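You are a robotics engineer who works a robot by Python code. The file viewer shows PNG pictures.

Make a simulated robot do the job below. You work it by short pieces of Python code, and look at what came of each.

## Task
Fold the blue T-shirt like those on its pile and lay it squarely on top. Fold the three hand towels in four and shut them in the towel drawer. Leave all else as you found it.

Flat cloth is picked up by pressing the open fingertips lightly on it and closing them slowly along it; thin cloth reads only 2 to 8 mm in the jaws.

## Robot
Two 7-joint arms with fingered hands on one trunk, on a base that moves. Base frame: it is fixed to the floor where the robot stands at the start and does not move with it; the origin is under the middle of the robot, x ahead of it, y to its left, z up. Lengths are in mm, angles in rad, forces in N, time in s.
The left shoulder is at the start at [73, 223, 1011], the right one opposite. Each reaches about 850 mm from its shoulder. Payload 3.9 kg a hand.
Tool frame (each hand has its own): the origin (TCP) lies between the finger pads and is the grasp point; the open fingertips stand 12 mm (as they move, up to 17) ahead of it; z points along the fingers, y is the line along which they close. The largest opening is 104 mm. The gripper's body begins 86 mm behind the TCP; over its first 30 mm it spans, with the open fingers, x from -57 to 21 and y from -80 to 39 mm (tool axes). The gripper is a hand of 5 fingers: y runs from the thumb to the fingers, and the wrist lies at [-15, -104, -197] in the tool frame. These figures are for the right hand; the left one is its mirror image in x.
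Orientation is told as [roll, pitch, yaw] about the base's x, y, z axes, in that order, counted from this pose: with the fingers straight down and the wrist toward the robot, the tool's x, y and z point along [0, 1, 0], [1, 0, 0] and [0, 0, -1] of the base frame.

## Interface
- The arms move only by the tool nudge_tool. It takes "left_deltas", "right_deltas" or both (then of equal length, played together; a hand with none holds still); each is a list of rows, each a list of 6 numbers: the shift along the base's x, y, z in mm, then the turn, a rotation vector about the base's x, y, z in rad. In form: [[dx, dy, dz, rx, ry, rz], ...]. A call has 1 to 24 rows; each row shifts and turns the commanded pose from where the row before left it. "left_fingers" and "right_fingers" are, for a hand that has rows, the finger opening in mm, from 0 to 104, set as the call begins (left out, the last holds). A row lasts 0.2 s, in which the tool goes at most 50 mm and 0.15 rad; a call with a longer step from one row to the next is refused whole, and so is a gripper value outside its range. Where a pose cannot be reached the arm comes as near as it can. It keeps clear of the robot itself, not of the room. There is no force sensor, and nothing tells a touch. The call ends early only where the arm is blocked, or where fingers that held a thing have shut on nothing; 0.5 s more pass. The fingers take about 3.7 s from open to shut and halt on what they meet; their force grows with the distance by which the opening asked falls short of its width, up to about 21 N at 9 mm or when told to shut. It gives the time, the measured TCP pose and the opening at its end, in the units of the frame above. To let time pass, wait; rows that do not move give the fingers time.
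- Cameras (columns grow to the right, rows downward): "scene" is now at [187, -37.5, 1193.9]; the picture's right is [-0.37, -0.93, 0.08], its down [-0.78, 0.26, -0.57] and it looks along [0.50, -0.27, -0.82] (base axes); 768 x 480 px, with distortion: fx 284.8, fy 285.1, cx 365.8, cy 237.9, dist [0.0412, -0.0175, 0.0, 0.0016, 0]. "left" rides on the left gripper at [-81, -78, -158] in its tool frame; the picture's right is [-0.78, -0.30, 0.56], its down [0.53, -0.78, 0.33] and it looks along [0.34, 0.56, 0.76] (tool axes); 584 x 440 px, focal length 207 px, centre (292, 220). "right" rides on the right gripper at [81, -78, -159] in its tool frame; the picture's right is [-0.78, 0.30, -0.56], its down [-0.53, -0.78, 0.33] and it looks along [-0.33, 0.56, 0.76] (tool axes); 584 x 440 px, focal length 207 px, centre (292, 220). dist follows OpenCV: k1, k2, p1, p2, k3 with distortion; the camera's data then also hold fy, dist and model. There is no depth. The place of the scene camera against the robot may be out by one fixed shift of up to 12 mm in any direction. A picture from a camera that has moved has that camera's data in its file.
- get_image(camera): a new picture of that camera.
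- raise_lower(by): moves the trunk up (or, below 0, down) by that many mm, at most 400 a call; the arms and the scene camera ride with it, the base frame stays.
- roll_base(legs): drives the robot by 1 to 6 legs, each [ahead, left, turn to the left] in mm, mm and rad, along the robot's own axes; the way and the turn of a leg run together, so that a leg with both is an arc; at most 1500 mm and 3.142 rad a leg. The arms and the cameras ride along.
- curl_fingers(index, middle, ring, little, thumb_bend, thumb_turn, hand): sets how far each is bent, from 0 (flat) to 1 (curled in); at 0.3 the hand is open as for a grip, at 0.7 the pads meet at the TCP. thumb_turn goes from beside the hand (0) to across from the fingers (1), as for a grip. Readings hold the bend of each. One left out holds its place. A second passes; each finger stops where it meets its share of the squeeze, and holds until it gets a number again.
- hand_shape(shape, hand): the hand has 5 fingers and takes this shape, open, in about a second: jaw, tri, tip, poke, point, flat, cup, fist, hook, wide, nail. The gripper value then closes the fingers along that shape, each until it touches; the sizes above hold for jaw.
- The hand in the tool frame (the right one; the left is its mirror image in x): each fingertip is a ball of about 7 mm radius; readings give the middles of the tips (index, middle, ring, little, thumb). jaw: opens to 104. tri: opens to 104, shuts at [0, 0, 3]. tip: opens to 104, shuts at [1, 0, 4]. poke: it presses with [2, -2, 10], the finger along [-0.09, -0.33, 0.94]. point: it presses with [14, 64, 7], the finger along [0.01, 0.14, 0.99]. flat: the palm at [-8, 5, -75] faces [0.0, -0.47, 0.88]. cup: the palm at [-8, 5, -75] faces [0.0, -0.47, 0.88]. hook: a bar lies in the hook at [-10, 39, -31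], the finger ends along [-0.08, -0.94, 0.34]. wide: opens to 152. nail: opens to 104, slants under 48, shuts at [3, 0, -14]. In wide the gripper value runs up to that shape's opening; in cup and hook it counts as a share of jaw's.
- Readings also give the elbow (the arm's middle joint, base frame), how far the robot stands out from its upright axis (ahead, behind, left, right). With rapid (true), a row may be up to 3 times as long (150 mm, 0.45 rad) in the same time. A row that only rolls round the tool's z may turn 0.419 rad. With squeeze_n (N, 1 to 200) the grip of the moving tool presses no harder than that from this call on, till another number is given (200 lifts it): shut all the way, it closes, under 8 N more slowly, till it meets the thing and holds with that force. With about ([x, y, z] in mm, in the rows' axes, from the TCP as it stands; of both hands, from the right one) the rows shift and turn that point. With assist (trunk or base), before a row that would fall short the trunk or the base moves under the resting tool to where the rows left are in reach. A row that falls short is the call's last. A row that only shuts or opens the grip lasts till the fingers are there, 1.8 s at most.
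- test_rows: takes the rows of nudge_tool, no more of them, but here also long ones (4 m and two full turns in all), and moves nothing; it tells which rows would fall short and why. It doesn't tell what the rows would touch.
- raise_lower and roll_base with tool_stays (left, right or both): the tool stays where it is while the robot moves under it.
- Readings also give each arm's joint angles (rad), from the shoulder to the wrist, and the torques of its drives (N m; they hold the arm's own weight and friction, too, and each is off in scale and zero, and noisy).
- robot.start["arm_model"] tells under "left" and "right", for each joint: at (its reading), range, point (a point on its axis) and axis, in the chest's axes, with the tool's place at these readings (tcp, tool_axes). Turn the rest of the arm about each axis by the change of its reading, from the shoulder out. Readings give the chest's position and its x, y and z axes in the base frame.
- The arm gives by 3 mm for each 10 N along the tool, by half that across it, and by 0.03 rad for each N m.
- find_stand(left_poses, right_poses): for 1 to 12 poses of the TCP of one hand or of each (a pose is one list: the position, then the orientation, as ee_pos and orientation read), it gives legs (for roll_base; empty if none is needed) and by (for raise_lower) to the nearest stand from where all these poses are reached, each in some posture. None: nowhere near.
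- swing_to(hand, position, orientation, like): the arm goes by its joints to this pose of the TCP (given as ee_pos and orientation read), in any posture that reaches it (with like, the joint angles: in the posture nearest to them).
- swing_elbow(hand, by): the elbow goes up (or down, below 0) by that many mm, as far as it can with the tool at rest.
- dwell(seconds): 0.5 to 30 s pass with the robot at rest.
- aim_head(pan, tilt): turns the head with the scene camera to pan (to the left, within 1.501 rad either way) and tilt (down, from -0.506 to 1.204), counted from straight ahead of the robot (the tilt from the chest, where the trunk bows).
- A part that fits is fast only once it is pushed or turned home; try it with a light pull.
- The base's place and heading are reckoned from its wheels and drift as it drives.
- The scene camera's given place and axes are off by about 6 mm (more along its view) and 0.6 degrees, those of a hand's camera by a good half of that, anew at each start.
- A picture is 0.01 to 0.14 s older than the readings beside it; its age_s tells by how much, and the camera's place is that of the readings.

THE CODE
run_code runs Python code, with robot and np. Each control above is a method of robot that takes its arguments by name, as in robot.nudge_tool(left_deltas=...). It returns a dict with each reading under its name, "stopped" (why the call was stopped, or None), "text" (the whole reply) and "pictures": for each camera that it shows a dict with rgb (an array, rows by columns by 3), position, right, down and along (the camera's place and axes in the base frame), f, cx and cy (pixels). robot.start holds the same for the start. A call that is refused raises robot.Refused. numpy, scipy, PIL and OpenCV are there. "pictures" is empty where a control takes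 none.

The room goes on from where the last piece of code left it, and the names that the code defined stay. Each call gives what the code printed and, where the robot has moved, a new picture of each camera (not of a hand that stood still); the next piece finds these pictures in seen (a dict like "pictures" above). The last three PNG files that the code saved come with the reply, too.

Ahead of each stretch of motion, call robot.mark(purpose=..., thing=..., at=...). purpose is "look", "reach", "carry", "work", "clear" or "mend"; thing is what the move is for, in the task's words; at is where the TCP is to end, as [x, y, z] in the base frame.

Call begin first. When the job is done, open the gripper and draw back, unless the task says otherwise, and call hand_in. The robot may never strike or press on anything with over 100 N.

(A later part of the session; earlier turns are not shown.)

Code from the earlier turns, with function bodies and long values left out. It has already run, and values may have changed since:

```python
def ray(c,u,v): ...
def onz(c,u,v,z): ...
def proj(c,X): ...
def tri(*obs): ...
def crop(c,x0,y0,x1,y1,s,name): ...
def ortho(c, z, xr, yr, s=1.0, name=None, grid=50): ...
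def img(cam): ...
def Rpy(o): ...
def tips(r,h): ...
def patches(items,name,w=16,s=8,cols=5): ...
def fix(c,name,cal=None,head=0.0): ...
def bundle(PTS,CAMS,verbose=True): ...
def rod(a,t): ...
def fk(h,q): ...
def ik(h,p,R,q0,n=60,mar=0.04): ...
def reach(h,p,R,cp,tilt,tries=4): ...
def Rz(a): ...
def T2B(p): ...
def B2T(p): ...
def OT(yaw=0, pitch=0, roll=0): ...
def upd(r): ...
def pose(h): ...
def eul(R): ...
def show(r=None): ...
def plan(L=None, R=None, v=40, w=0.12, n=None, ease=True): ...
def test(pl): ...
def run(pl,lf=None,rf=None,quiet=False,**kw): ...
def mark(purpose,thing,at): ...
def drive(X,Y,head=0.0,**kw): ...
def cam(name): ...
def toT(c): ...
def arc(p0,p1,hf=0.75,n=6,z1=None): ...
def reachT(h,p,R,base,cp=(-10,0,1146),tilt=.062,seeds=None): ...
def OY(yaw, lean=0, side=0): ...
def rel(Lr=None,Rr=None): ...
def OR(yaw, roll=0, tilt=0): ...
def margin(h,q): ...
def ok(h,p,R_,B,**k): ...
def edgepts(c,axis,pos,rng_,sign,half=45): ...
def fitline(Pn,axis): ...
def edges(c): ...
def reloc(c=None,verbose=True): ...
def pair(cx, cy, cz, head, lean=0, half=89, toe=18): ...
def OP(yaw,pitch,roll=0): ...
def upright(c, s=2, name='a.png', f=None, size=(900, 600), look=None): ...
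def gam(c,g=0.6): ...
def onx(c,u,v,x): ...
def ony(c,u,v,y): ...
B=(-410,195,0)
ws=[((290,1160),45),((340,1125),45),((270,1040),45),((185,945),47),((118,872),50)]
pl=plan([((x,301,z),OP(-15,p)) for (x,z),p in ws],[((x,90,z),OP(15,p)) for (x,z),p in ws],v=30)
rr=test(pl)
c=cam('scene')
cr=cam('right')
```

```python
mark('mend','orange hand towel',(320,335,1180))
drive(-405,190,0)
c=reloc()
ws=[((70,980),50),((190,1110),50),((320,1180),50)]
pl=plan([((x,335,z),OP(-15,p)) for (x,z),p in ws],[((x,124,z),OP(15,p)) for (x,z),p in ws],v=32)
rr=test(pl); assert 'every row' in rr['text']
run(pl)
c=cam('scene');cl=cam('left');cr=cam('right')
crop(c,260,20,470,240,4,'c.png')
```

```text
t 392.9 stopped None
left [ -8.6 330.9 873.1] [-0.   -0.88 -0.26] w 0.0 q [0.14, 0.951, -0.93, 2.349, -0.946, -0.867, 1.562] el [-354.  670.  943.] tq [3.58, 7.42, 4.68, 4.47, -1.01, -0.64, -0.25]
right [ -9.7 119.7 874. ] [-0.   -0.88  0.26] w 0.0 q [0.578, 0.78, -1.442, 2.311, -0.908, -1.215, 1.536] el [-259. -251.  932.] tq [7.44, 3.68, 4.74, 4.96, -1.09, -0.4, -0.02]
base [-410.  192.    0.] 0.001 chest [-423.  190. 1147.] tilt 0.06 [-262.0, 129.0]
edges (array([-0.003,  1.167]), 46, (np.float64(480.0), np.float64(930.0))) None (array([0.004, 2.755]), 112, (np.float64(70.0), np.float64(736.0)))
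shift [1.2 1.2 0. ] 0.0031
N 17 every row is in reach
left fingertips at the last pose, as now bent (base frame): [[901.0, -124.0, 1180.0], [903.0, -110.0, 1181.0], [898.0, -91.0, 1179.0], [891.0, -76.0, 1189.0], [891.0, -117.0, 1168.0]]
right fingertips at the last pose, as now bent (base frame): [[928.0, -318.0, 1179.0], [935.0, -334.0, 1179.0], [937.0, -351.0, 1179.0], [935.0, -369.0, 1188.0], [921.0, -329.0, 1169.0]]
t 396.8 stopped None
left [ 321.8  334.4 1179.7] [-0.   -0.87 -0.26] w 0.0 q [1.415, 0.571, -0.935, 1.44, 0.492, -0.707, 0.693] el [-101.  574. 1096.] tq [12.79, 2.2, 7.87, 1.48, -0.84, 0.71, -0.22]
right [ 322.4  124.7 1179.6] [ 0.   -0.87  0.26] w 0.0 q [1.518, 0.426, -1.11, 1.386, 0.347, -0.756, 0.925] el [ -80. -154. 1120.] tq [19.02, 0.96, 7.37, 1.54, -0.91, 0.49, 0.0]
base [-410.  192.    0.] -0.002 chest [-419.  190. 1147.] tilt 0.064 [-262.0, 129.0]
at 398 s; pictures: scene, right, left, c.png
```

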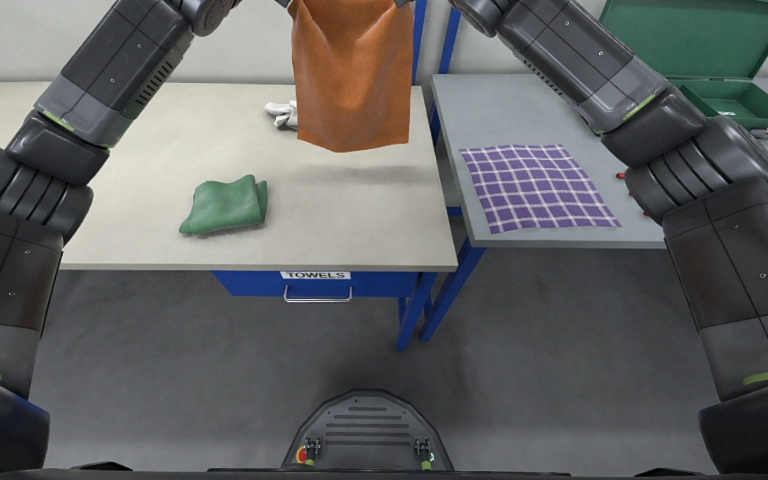

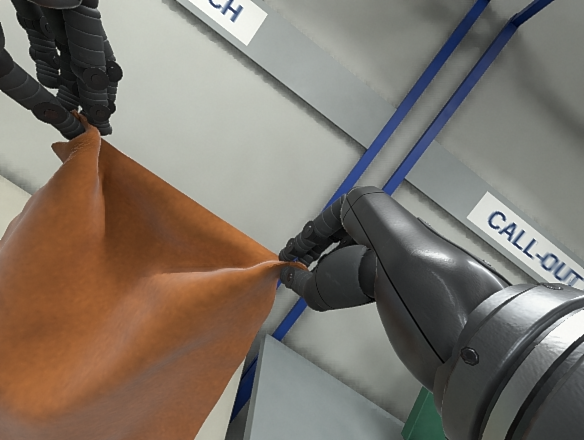

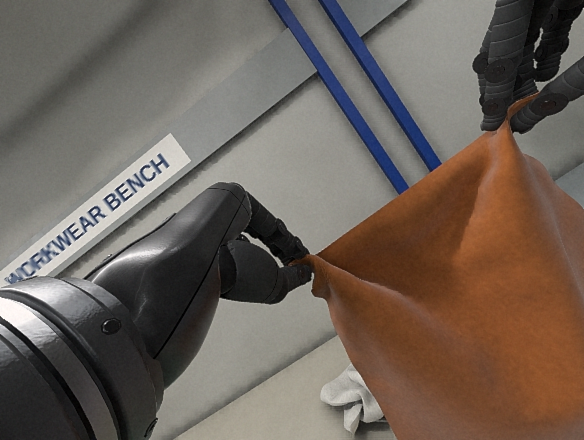

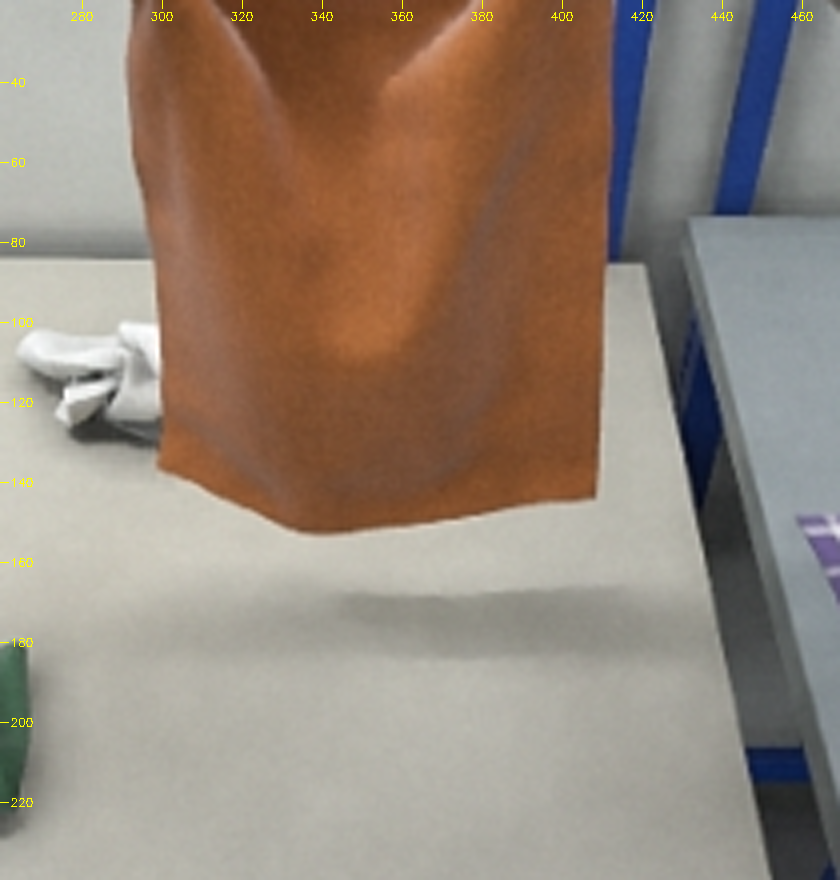

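```python
mark('work','orange hand towel',(-42,335,815))
ws=[((292,1150),50),((225,1112),50),((140,1025),52),((50,915),56),((-15,845),60),((-42,818),62)]
pl=plan([((x,335,z),OP(-14,p)) for (x,z),p in ws],[((x,124,z),OP(14,p)) for (x,z),p in ws],v=28)
rr=test(pl); assert 'every row' in rr['text']
run(pl)
c=cam('scene');cl=cam('left');cr=cam('right')
ortho(c,804,(-100,400),(-30,450),2,'a.png')
upright(cr,look=(-20,200,810),f=500,name='b.png',size=(1100,600));
```

```text
N 22 every row is in reach
left fingertips at the last pose, as now bent (base frame): [[541.0, -176.0, 820.0], [543.0, -161.0, 821.0], [538.0, -143.0, 818.0], [528.0, -128.0, 826.0], [533.0, -169.0, 806.0]]
right fingertips at the last pose, as now bent (base frame): [[568.0, -371.0, 819.0], [575.0, -388.0, 819.0], [576.0, -404.0, 817.0], [572.0, -423.0, 825.0], [563.0, -382.0, 807.0]]
t 404.2 stopped None
left [-43.2 335.1 818. ] [ 0.01 -1.09 -0.26] w 0.0 q [-0.147, 0.822, -0.859, 2.091, -1.709, -0.857, 2.073] el [-416.  643.  914.] tq [1.71, 7.26, 3.94, 5.11, -0.61, -1.29, -0.32]
right [-44.6 123.5 818.6] [ 0.01 -1.08  0.24] w 0.0 q [0.363, 0.716, -1.491, 2.053, -1.452, -1.227, 1.848] el [-306. -234.  898.] tq [5.85, 2.85, 3.93, 5.33, -0.87, -0.6, -0.1]
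base [-410.  192.    0.] -0.002 chest [-424.  190. 1147.] tilt 0.06 [-262.0, 129.0]
at 406 s; pictures: scene, right, left, a.png, b.png
```

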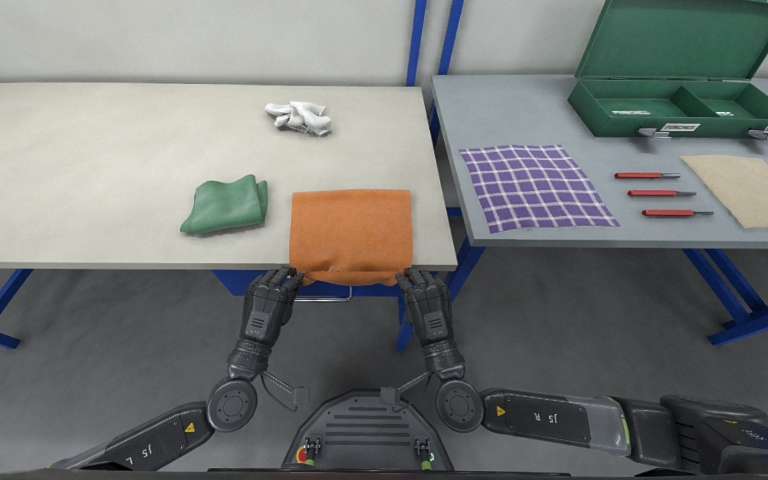

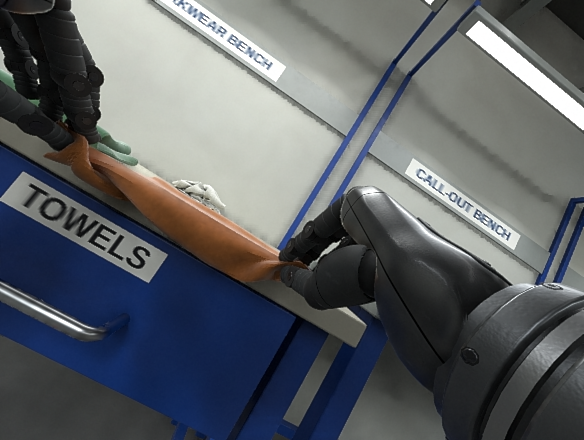

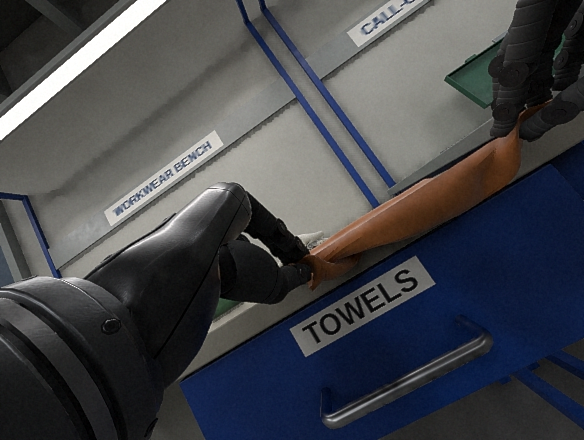

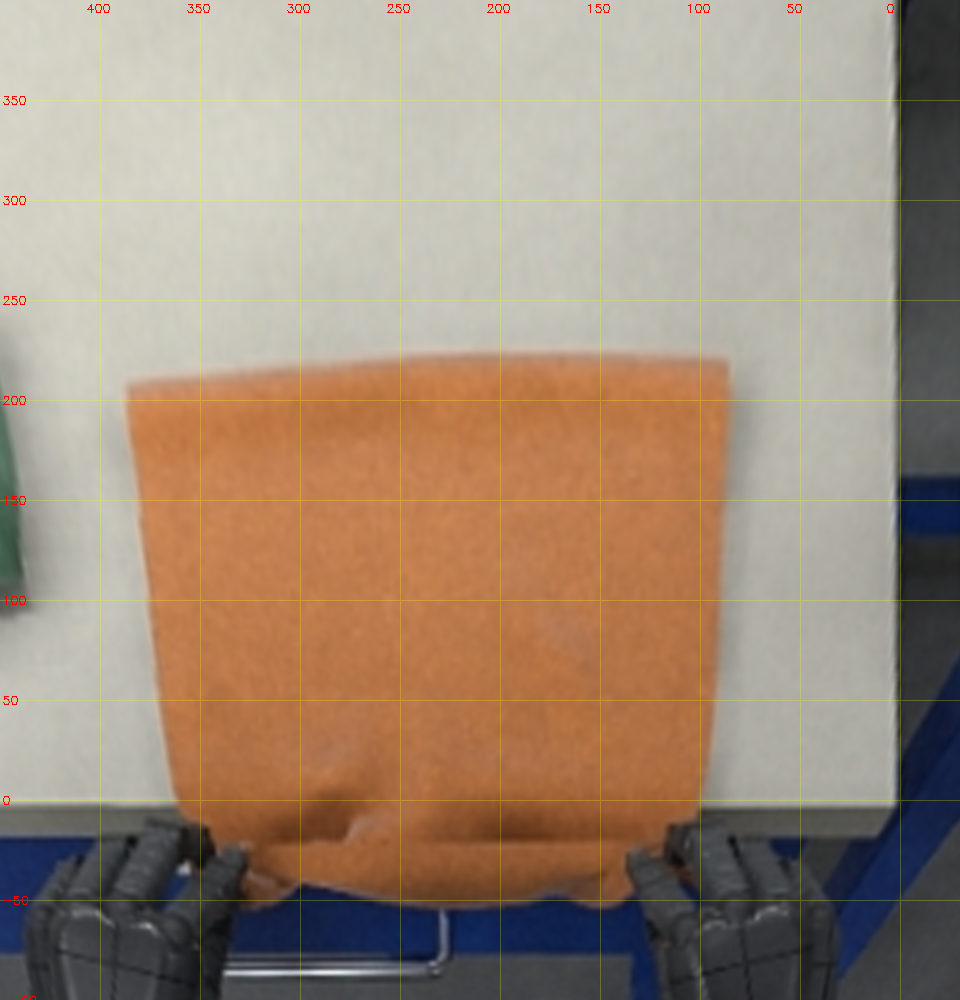

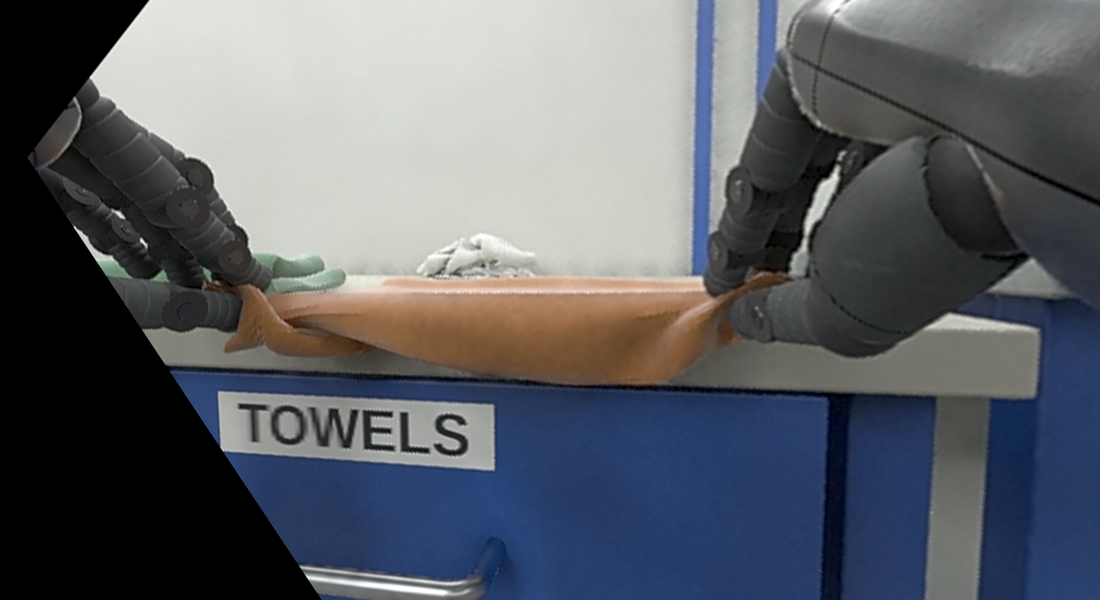

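```python
print('shadow',onz(c,380,175,800))
for X in (290,310,330,350): print(X,onx(c,408.5,144,X),onx(c,338,153,X),onx(c,299,136,X+30))
crop(c,280,175,425,235,9,'a.png')
upright(cr,look=(200,200,810),f=2500,name='b.png',size=(1400,400))
upright(cl,look=(200,250,810),f=2500,name='c.png',size=(1400,400)); print(cr['position'],cl['position'])
```

```text
shadow [279.429 159.695 800.   ]
290 [290.     92.978 891.16 ] [290.    270.194 863.166] [320.    369.045 890.818]
310 [310.     89.496 876.635] [310.    272.565 847.718] [340.    374.415 876.969]
330 [330.     86.014 862.111] [330.    274.936 832.269] [360.    379.785 863.119]
350 [350.     82.532 847.587] [350.    277.308 816.82 ] [380.    385.156 849.27 ]
[-233.079  163.788  826.449] [-230.057  301.05   827.152]
at 406 s; pictures: a.png, b.png, c.png
```

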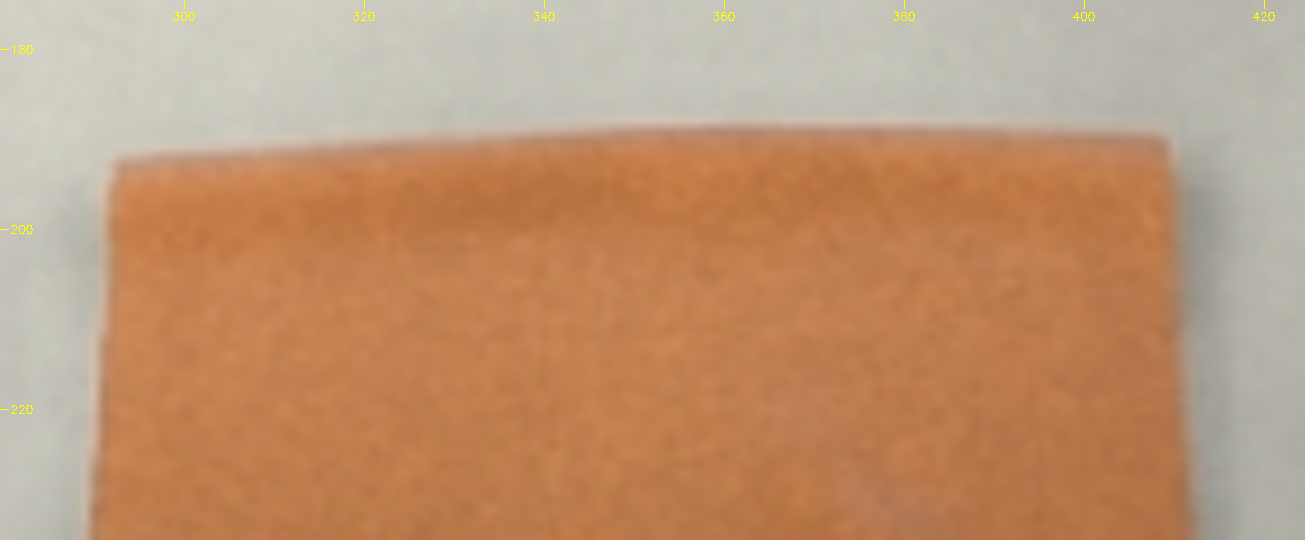

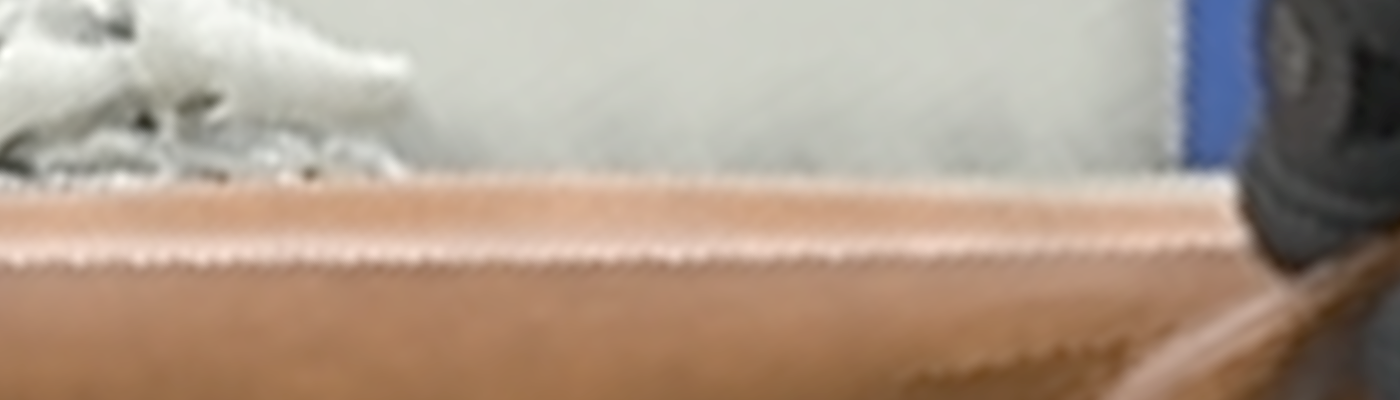

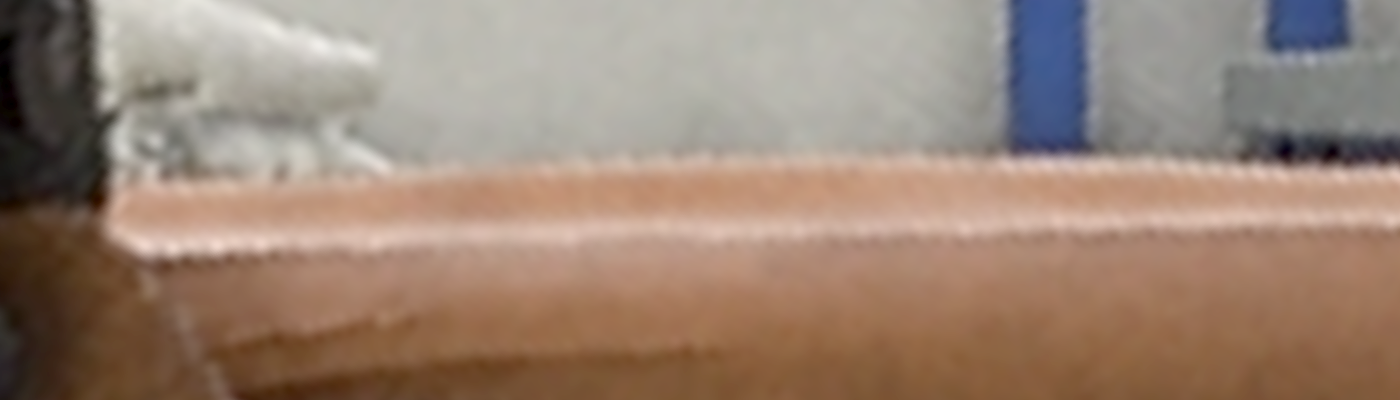

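```python
mark('mend','orange hand towel',(268,335,832))
ws=[((-48,900),58),((-52,1040),52),((-50,1140),48),((-20,1120),46),((40,1060),40),((150,955),25),((235,865),12),((268,832),8)]
pl=plan([((x,335,z),OP(-15,p)) for (x,z),p in ws],[((x,124,z),OP(15,p)) for (x,z),p in ws],v=32)
rr=test(pl); assert 'every row' in rr['text']
run(pl)
c=cam('scene');cl=cam('left');cr=cam('right')
ortho(c,804,(-100,400),(-30,450),2,'a.png');
```

```text
N 28 left hand would fall short: row 3, 4, 5, 6, 7, 8, 9, 10 (row 3: joint 4 at its end (1 is at the shoulder); short by 47.0 mm and 0.035 rad; another posture of the arm reaches the last pose; with assist the robot looks for a place from which the rows are in reach)
right hand would fall short: row 3, 4, 5, 6, 7, 8, 9 (row 3: joint 4 at its end (1 is at the shoulder); short by 27.0 mm and 0.017 rad; another posture of the arm reaches the last pose; with assist the robot looks for a place from which the rows are in reach)
left fingertips at the last pose, as now bent (base frame): [[848.0, -132.0, 827.0], [850.0, -116.0, 827.0], [846.0, -98.0, 831.0], [848.0, -84.0, 845.0], [832.0, -125.0, 826.0]]
right fingertips at the last pose, as now bent (base frame): [[876.0, -326.0, 826.0], [884.0, -342.0, 827.0], [885.0, -359.0, 830.0], [891.0, -373.0, 843.0], [866.0, -339.0, 826.0]]
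Traceback (most recent call last):
  File "code132", line 4, in <module>
    rr=test(pl); assert 'every row' in rr['text']
                        ^^^^^^^^^^^^^^^^^^^^^^^^^
AssertionError
at 406 s; pictures: scene
```

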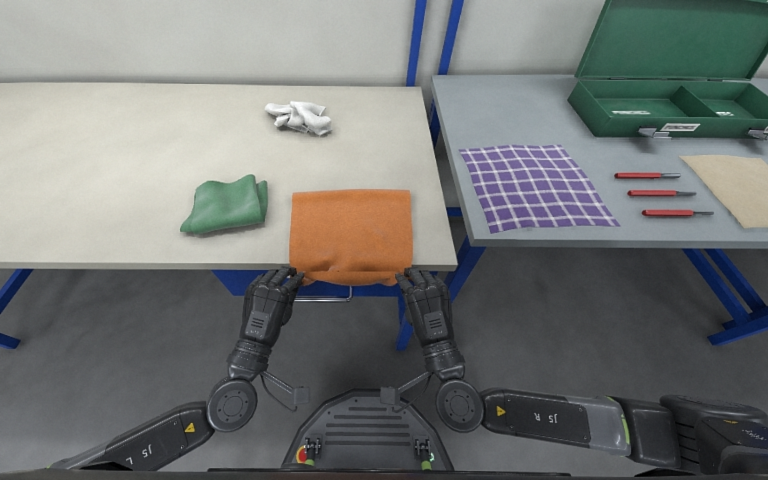

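```python
def trial(ws,yl=335,yr=124,toe=17,v=32):
    pl=plan([((x,yl,z),OP(-toe,p)) for (x,z),p in ws],[((x,yr,z),OP(toe,p)) for (x,z),p in ws],v=v)
    rr=robot.test_rows(left_deltas=pl['left'][:24].tolist(),right_deltas=pl['right'][:24].tolist())
    print(len(pl['left']),[l[:200] for l in rr['text'].split('\n') if 'fingertips' not in l]); return pl
for x0 in (-20,0,20):
  for p0 in (0,-15):
    print(x0,p0,end=' ')
    trial([((-15,880),40),((x0+10,1000),15),((x0,1130),p0),((x0+20,1095),p0),((x0+60,1040),p0),((150,945),0),((235,865),5),((268,832),8)])
```

```text
-20 0 28 ['left hand would fall short: row 6, 7, 8, 9, 10, 11, 12, 13 (row 6: joint 4 at its end (1 is at the shoulder); short by 29.0 mm and 0.105 rad; another posture of the arm reaches the last pose; with ass']
-20 -15 29 ['left hand would fall short: row 6, 7, 8, 9, 10, 11, 12, 13 (row 6: joint 4 at its end (1 is at the shoulder); short by 26.0 mm and 0.087 rad; another posture of the arm reaches the last pose; with ass']
0 0 28 ['left hand would fall short: row 6, 7, 8, 9, 10, 11, 12, 13 (row 6: joint 4 at its end (1 is at the shoulder); short by 19.0 mm and 0.07 rad; another posture of the arm reaches the last pose; with assi']
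0 -15 28 ['left hand would fall short: row 6, 7, 8, 9, 10, 11, 12, 13 (row 6: joint 4 at its end (1 is at the shoulder); short by 20.0 mm and 0.07 rad; another posture of the arm reaches the last pose; with assi']
20 0 28 ['every row is in reach']
20 -15 28 ['every row is in reach']
at 406 s; pictures: scene
```

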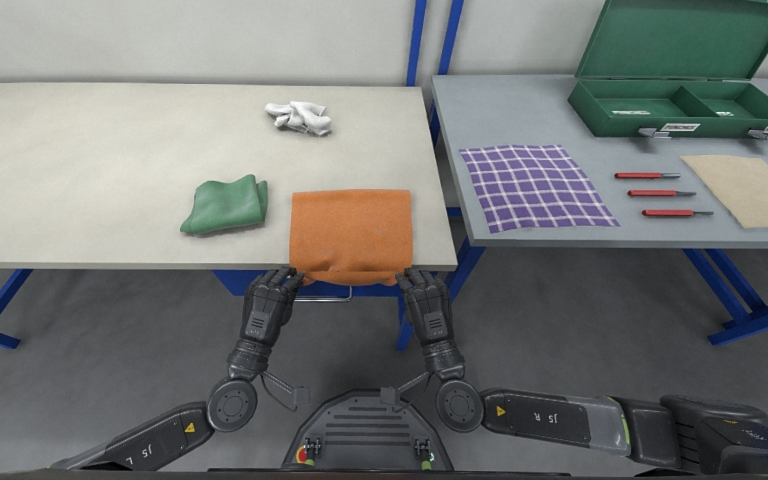

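```python
pl=trial([((-15,880),40),((28,1000),15),((14,1090),-8),((5,1140),-18)])
rr=test(pl); assert 'every row' in rr['text']
mark('mend','orange hand towel',(5,335,1140))
run(pl)
c=cam('scene');cl=cam('left');cr=cam('right')
```

```text
15 ['every row is in reach']
N 15 every row is in reach
left fingertips at the last pose, as now bent (base frame): [[585.0, -170.0, 1133.0], [588.0, -154.0, 1133.0], [587.0, -136.0, 1140.0], [594.0, -123.0, 1151.0], [571.0, -162.0, 1139.0]]
right fingertips at the last pose, as now bent (base frame): [[613.0, -365.0, 1133.0], [622.0, -381.0, 1133.0], [625.0, -397.0, 1138.0], [637.0, -408.0, 1150.0], [605.0, -377.0, 1139.0]]
t 409.1 stopped None
left [   5.3  334.7 1141. ] [-0.    0.32 -0.3 ] w 0.0 q [1.782, 0.658, -1.038, 1.824, 1.588, -1.932, 0.862] el [-116.  598. 1196.] tq [9.47, 1.79, 6.43, -0.88, -0.61, -0.85, -0.39]
right [   5.6  125.3 1140.8] [-0.    0.31  0.31] w 0.0 q [1.85, 0.452, -1.14, 1.747, 1.574, -1.869, 0.981] el [ -91. -162. 1219.] tq [15.19, 1.4, 5.76, -1.21, -0.48, -0.61, -0.18]
base [-410.  192.    0.] -0.002 chest [-421.  190. 1148.] tilt 0.063 [-262.0, 129.0]
at 411 s; pictures: scene, right, left
```

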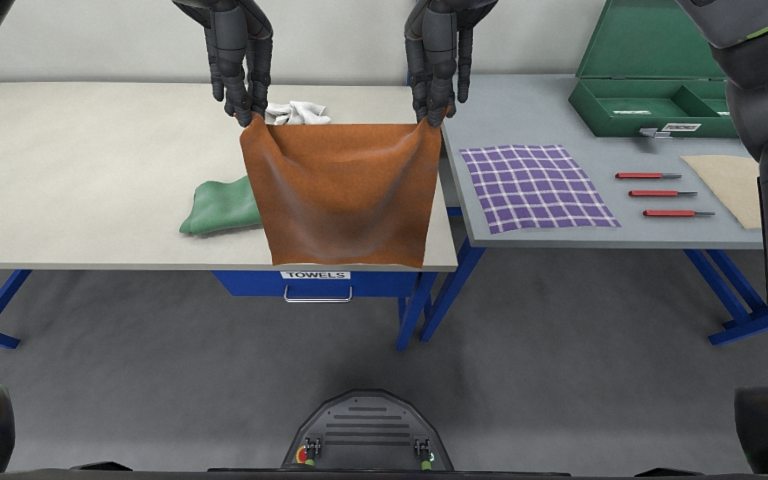

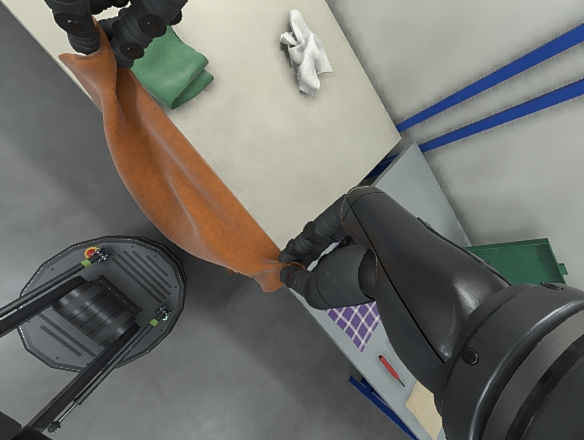

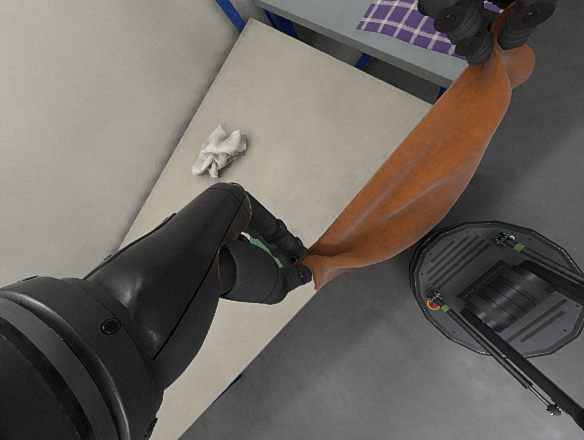

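```python
for z in (810,825,840): print(onz(c,272.5,264.5,z),onz(c,350,264,z),onz(c,421.5,267,z))
for x0,p in ((-25,-18),(-25,-30),(-15,-25)):
    pl=trial([((x0,1140),p),((x0,1100),p),((30,1050),-12),((150,945),0),((235,865),5),((268,832),8)],yl=330,yr=119)
```

```text
[ -8.243 393.148 810.   ] [ -6.051 230.574 810.   ] [-12.069  80.55  810.   ]
[-16.991 387.542 825.   ] [-14.862 229.65  825.   ] [-20.707  83.947 825.   ]
[-25.738 381.935 840.   ] [-23.673 228.726 840.   ] [-29.344  87.344 840.   ]
17 ['every row is in reach']
19 ['every row is in reach']
17 ['every row is in reach']
at 414 s; pictures: scene
```

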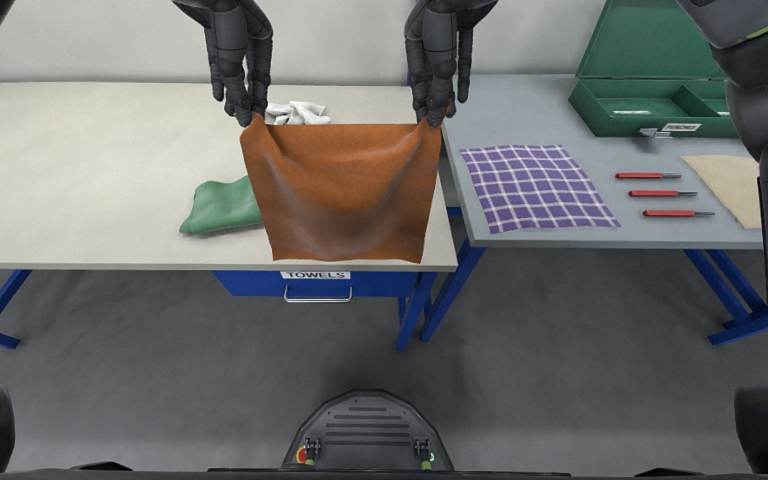

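```python
pl=trial([((-18,1130),-20),((-18,1090),-20),((30,1045),-12),((150,945),0),((235,865),5),((266,834),8)],yl=331,yr=120,v=30)
rr=test(pl); assert 'every row' in rr['text']
mark('work','orange hand towel',(266,331,834))
run(pl)
c=cam('scene');cl=cam('left');cr=cam('right')
ortho(c,804,(-100,400),(-30,450),2,'a.png');
```

```text
18 ['every row is in reach']
N 18 every row is in reach
left fingertips at the last pose, as now bent (base frame): [[845.0, -136.0, 828.0], [847.0, -120.0, 829.0], [845.0, -102.0, 833.0], [847.0, -88.0, 846.0], [831.0, -128.0, 827.0]]
right fingertips at the last pose, as now bent (base frame): [[873.0, -332.0, 829.0], [882.0, -347.0, 828.0], [884.0, -364.0, 831.0], [891.0, -378.0, 844.0], [864.0, -344.0, 828.0]]
t 418.4 stopped None
left [266.9 330.5 834.2] [ 0.   -0.14 -0.29] w 0.0 q [1.304, 0.52, -1.412, 1.208, 0.902, -0.759, 0.586] el [-101.  556. 1055.] tq [13.06, 3.82, 7.52, 1.33, -0.7, 0.23, -0.22]
right [268.1 120.3 834. ] [ 0.   -0.13  0.29] w 0.0 q [1.356, 0.349, -1.501, 1.129, 0.855, -0.782, 0.731] el [ -81. -129. 1062.] tq [19.5, 1.98, 6.13, 1.09, -0.77, 0.29, -0.04]
base [-410.  192.    0.] -0.002 chest [-420.  190. 1148.] tilt 0.063 [-262.0, 129.0]
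at 419 s; pictures: scene, right, left, a.png
```

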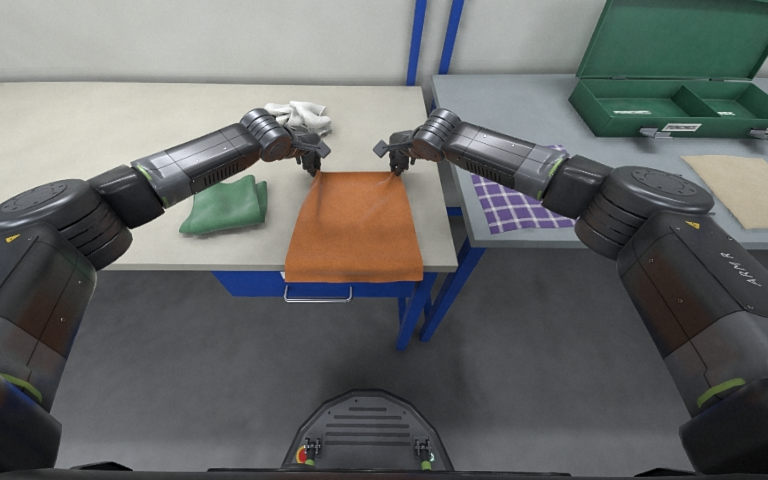

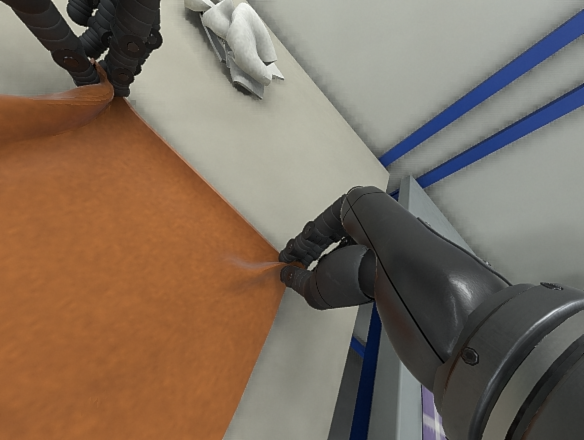

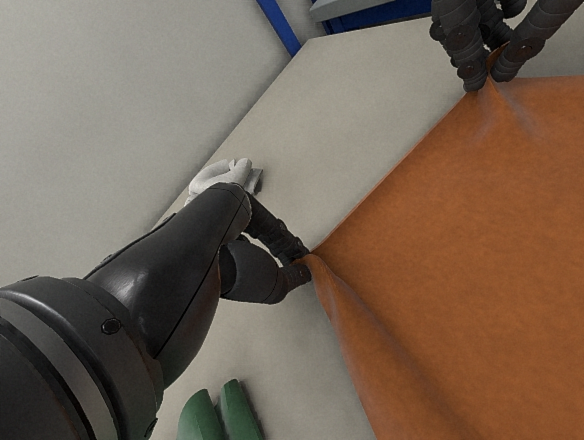

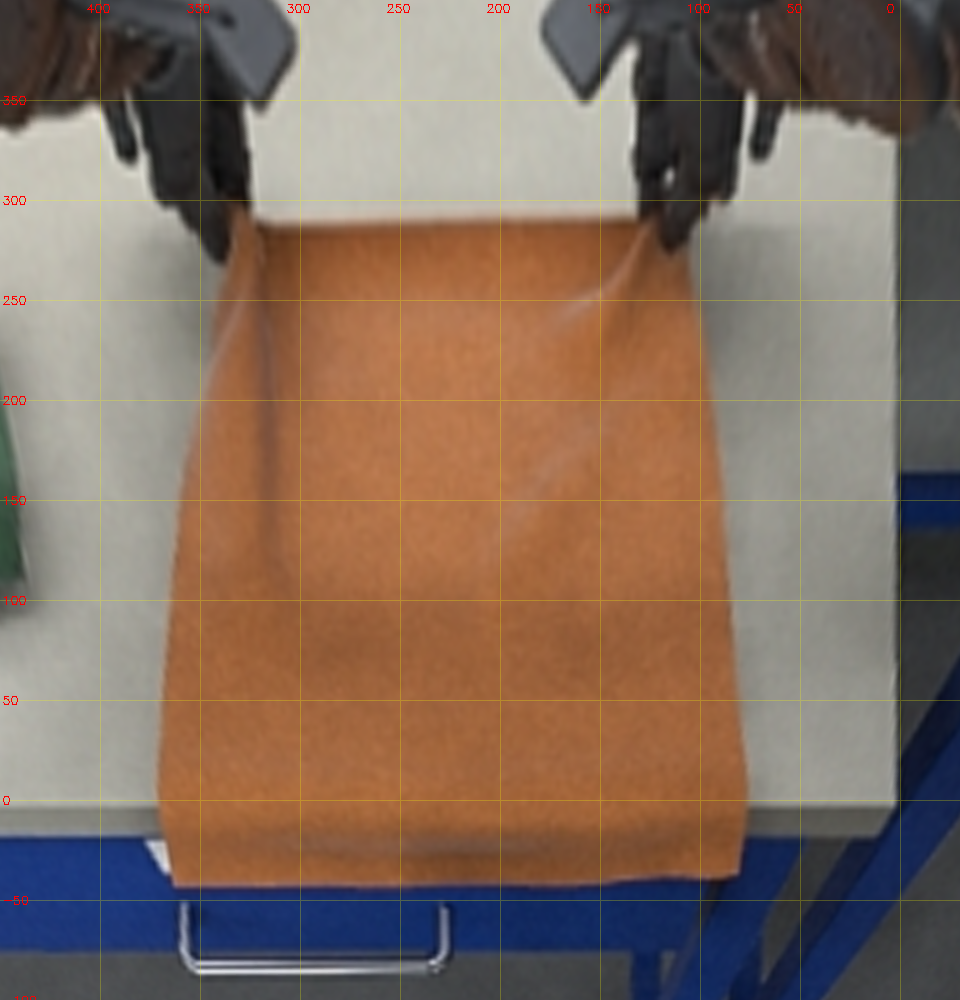

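```python
mark('clear','orange hand towel',(270,350,870))
pl=plan([((268,331,834),OP(-17,8)),((272,336,838),OP(-17,8)),((268,352,872),OP(-17,10))],[((269,120,834),OP(17,8)),((273,115,838),OP(17,8)),((268,99,872),OP(17,10))],n=10)
run(pl,lf=50,rf=50)
c=cam('scene');cl=cam('left');cr=cam('right')
ortho(c,804,(-100,400),(-30,450),2,'a.png');
```

```text
t 421.6 stopped None
left [268.8 353.3 870.7] [ 0.   -0.18 -0.29] w 50.2 q [1.353, 0.6, -1.405, 1.281, 0.941, -0.764, 0.565] el [-109.  580. 1071.] tq [12.46, 2.11, 8.02, 1.57, -0.32, 0.56, -0.18]
right [267.8  96.8 869.7] [ 0.   -0.18  0.29] w 49.9 q [1.389, 0.443, -1.468, 1.239, 0.86, -0.801, 0.717] el [ -88. -158. 1074.] tq [19.86, -0.41, 7.15, 1.52, -0.3, 0.79, 0.01]
base [-410.  192.    0.] -0.002 chest [-420.  190. 1147.] tilt 0.064 [-262.0, 129.0]
at 422 s; pictures: scene, right, left, a.png
```

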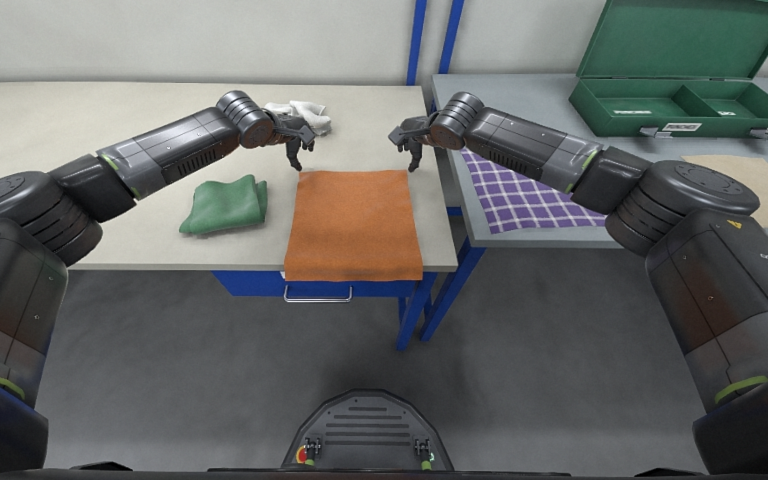

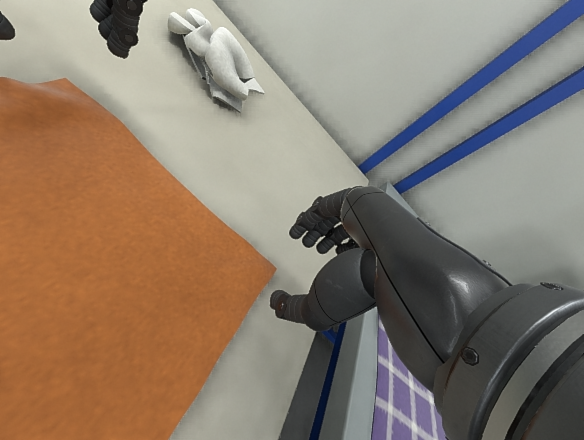

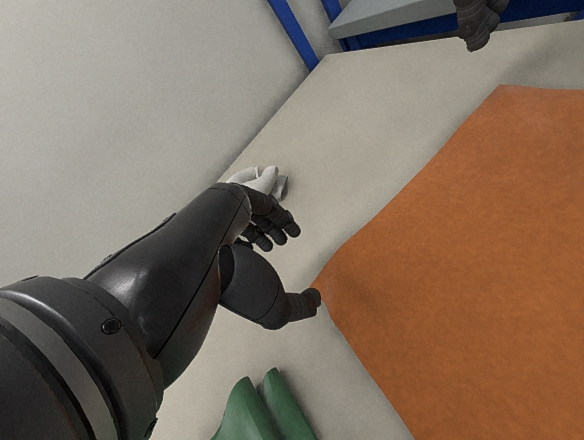

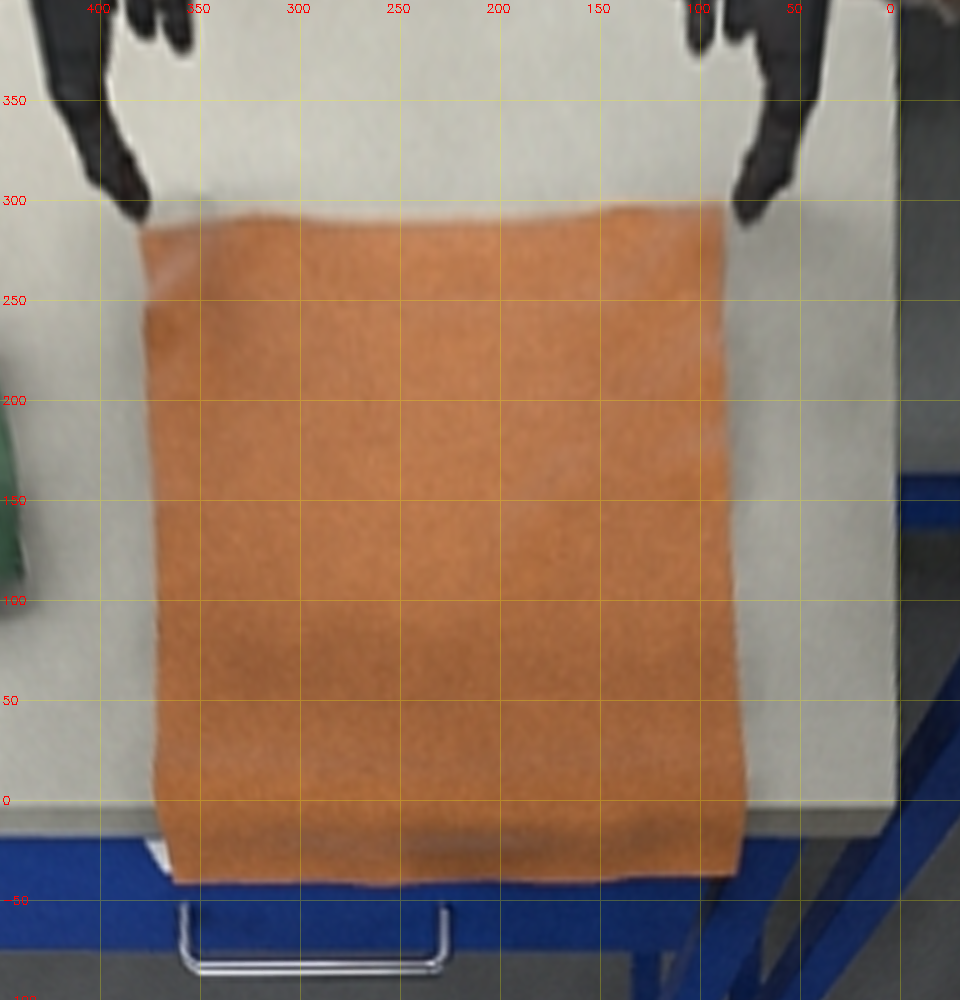

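```python
for bx in (-410,-385,-360):
    B=(bx,192,0)
    print(bx,[[ok(h,(252,Y,840),OP(y,p),B) for h,Y,y in (('left',355,-8),('right',108,8))] for p in (0,-10,-20,-30)],[ok(h,(-14,Y,797),OP(y,76),B) for h,Y,y in (('left',350,-5),('right',100,5))])
mark('reach','orange hand towel',(-14,350,796))
ws=[((130,885),20),((10,878),42),((-55,835),66),((-58,792),77)]
pl=plan([((x,351,z),OP(-6,p)) for (x,z),p in ws],[((x,99,z),OP(6,p)) for (x,z),p in ws],v=36,w=0.12)
rr=test(pl); assert 'every row' in rr['text']
run(pl,lf=80,rf=80)
c=cam('scene');cl=cam('left');cr=cam('right')
upright(cr,look=(-20,150,790),f=600,name='a.png',size=(1100,500))
upright(cl,look=(-20,300,790),f=600,name='b.png',size=(1100,500));
```

```text
-410 [['0.91 ', '0.74 '], ['0.80 ', '0.63 '], ['0.58 ', '0.42 '], ['  -  ', '  -  ']] ['0.74 ', '0.39 ']
-385 [['0.97 ', '0.80 '], ['0.88 ', '0.71 '], ['0.75 ', '0.57 '], ['0.36 ', '  -  ']] ['0.68 ', '0.34 ']
-360 [['0.98 ', '0.86 '], ['0.88 ', '0.77 '], ['0.76 ', '0.66 '], ['0.64 ', '0.49 ']] ['0.62 ', '0.29 ']
N 15 every row is in reach
left fingertips at the last pose, as now bent (base frame): [[527.0, -163.0, 822.0], [526.0, -146.0, 822.0], [523.0, -130.0, 824.0], [511.0, -116.0, 829.0], [511.0, -157.0, 759.0]]
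right fingertips at the last pose, as now bent (base frame): [[562.0, -397.0, 823.0], [566.0, -413.0, 823.0], [566.0, -431.0, 824.0], [559.0, -447.0, 829.0], [548.0, -407.0, 760.0]]
t 425.9 stopped None
left [-58.2 350.6 792.1] [ 0.01 -1.34 -0.12] w 82.2 q [0.403, 0.796, -1.672, 1.796, -1.71, -1.627, 2.169] el [-301.  632.  915.] tq [3.74, 5.33, 2.98, 4.08, -0.91, -0.86, -0.22]
right [-57.9  99.2 792.6] [-0.02 -1.34  0.12] w 78.8 q [0.538, 0.583, -1.847, 1.747, -1.609, -1.73, 2.016] el [-259. -199.  890.] tq [7.05, 1.13, 3.16, 4.68, -0.86, -0.33, 0.07]
base [-410.  192.    0.] -0.002 chest [-423.  190. 1147.] tilt 0.061 [-262.0, 129.0]
at 426 s; pictures: scene, right, left, a.png, b.png
```

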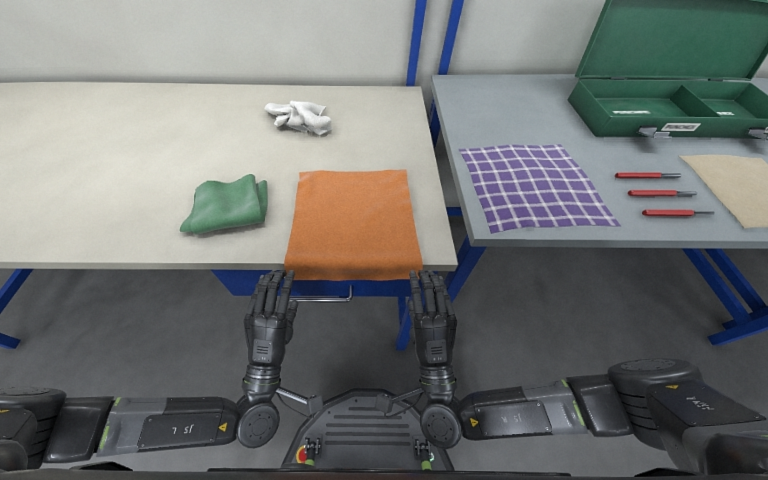

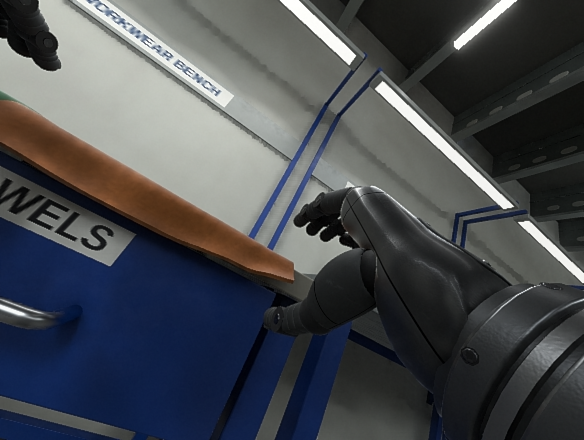

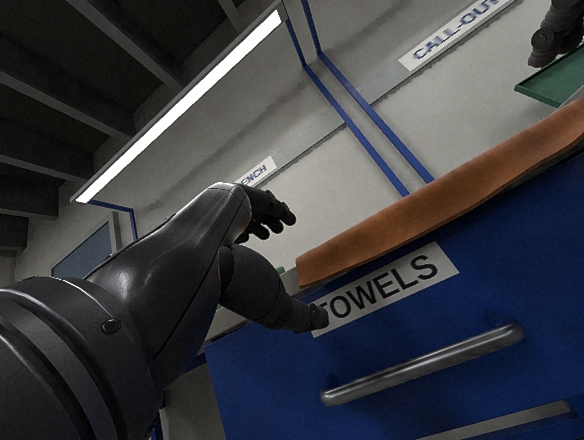

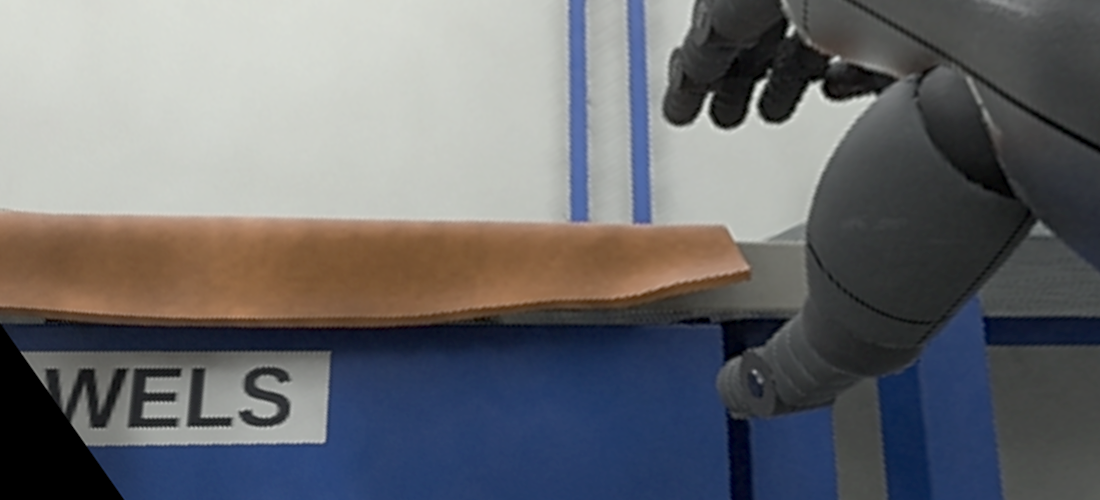

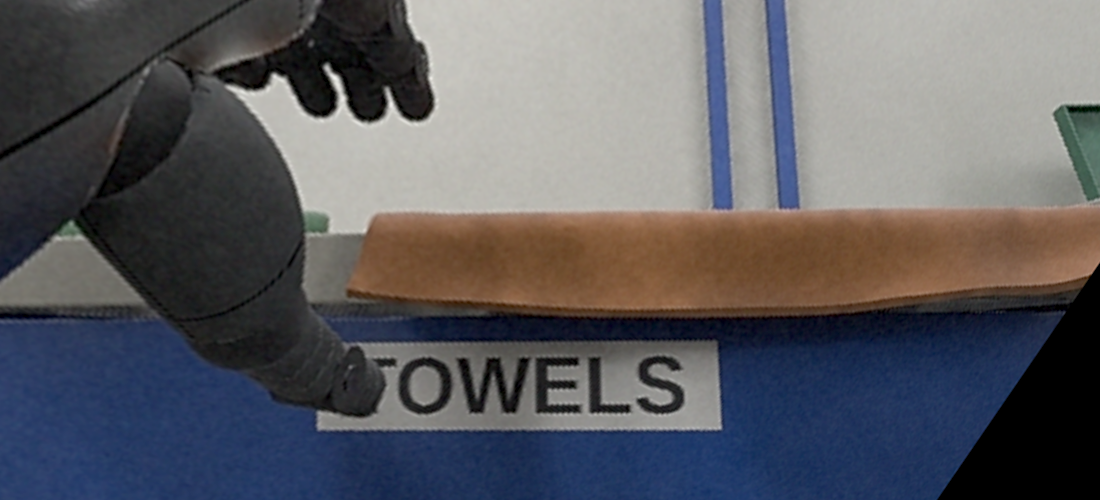

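```python
pR=tri((cr,293,281),(c,422.5,278.5))[0]; pL=tri((cl,299,288),(c,284.5,280.5))[0]; print(pL,pR)
yl=pL[1]-21; yr=pR[1]+21
mark('reach','orange hand towel',(-14,yl,796))
pl=plan([((-14,yl,795),OP(-5,77))],[((-14,yr,795),OP(5,77))],v=14); run(pl,quiet=True)
run(rel([[0,0,0.3]]*10+[[0,0,0]]*4,[[0,0,0.3]]*10+[[0,0,0]]*4),lf=0,rf=0,quiet=True)
mark('work','orange hand towel',(120,yl,940))
ws=[((-6,835),70),((18,878),58),((62,922),38),((120,938),14)]
pl=plan([((x,yl+i,z),OP(-6,p)) for i,((x,z),p) in enumerate(ws)],[((x,yr+i,z),OP(6,p)) for i,((x,z),p) in enumerate(ws)],v=24,w=0.11)
rr=test(pl); assert 'every row' in rr['text']
run(pl)
c=cam('scene');cl=cam('left');cr=cam('right')
ortho(cr,804,(0,400),(-30,450),2,'a.png');ortho(cl,804,(0,400),(-30,450),2,'b.png');
```

```text
[-28.4 372.5 773.8] [-25.4  76.4 781.9]
N 13 every row is in reach
left fingertips at the last pose, as now bent (base frame): [[697.0, -133.0, 935.0], [692.0, -115.0, 934.0], [692.0, -100.0, 937.0], [689.0, -85.0, 950.0], [685.0, -128.0, 932.0]]
right fingertips at the last pose, as now bent (base frame): [[732.0, -373.0, 935.0], [738.0, -387.0, 937.0], [736.0, -405.0, 938.0], [769.0, -412.0, 958.0], [722.0, -383.0, 933.0]]
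t 437.8 stopped None
left [120.8 355.  937.5] [-0.   -0.24 -0.11] w 0.0 q [1.278, 0.881, -1.279, 2.066, 0.595, -1.246, 1.131] el [-169.  652. 1073.] tq [9.51, 3.03, 8.05, 0.45, -0.91, -0.02, -0.25]
right [120.4 100.  938.4] [-0.   -0.24  0.11] w 0.0 q [1.264, 0.632, -1.265, 2.009, 0.51, -1.414, 1.18] el [-125. -213. 1052.] tq [15.61, 1.22, 7.06, 1.41, -0.93, 0.1, -0.08]
base [-410.  192.    0.] -0.002 chest [-421.  190. 1147.] tilt 0.063 [-262.0, 129.0]
at 438 s; pictures: scene, right, left, a.png, b.png
```

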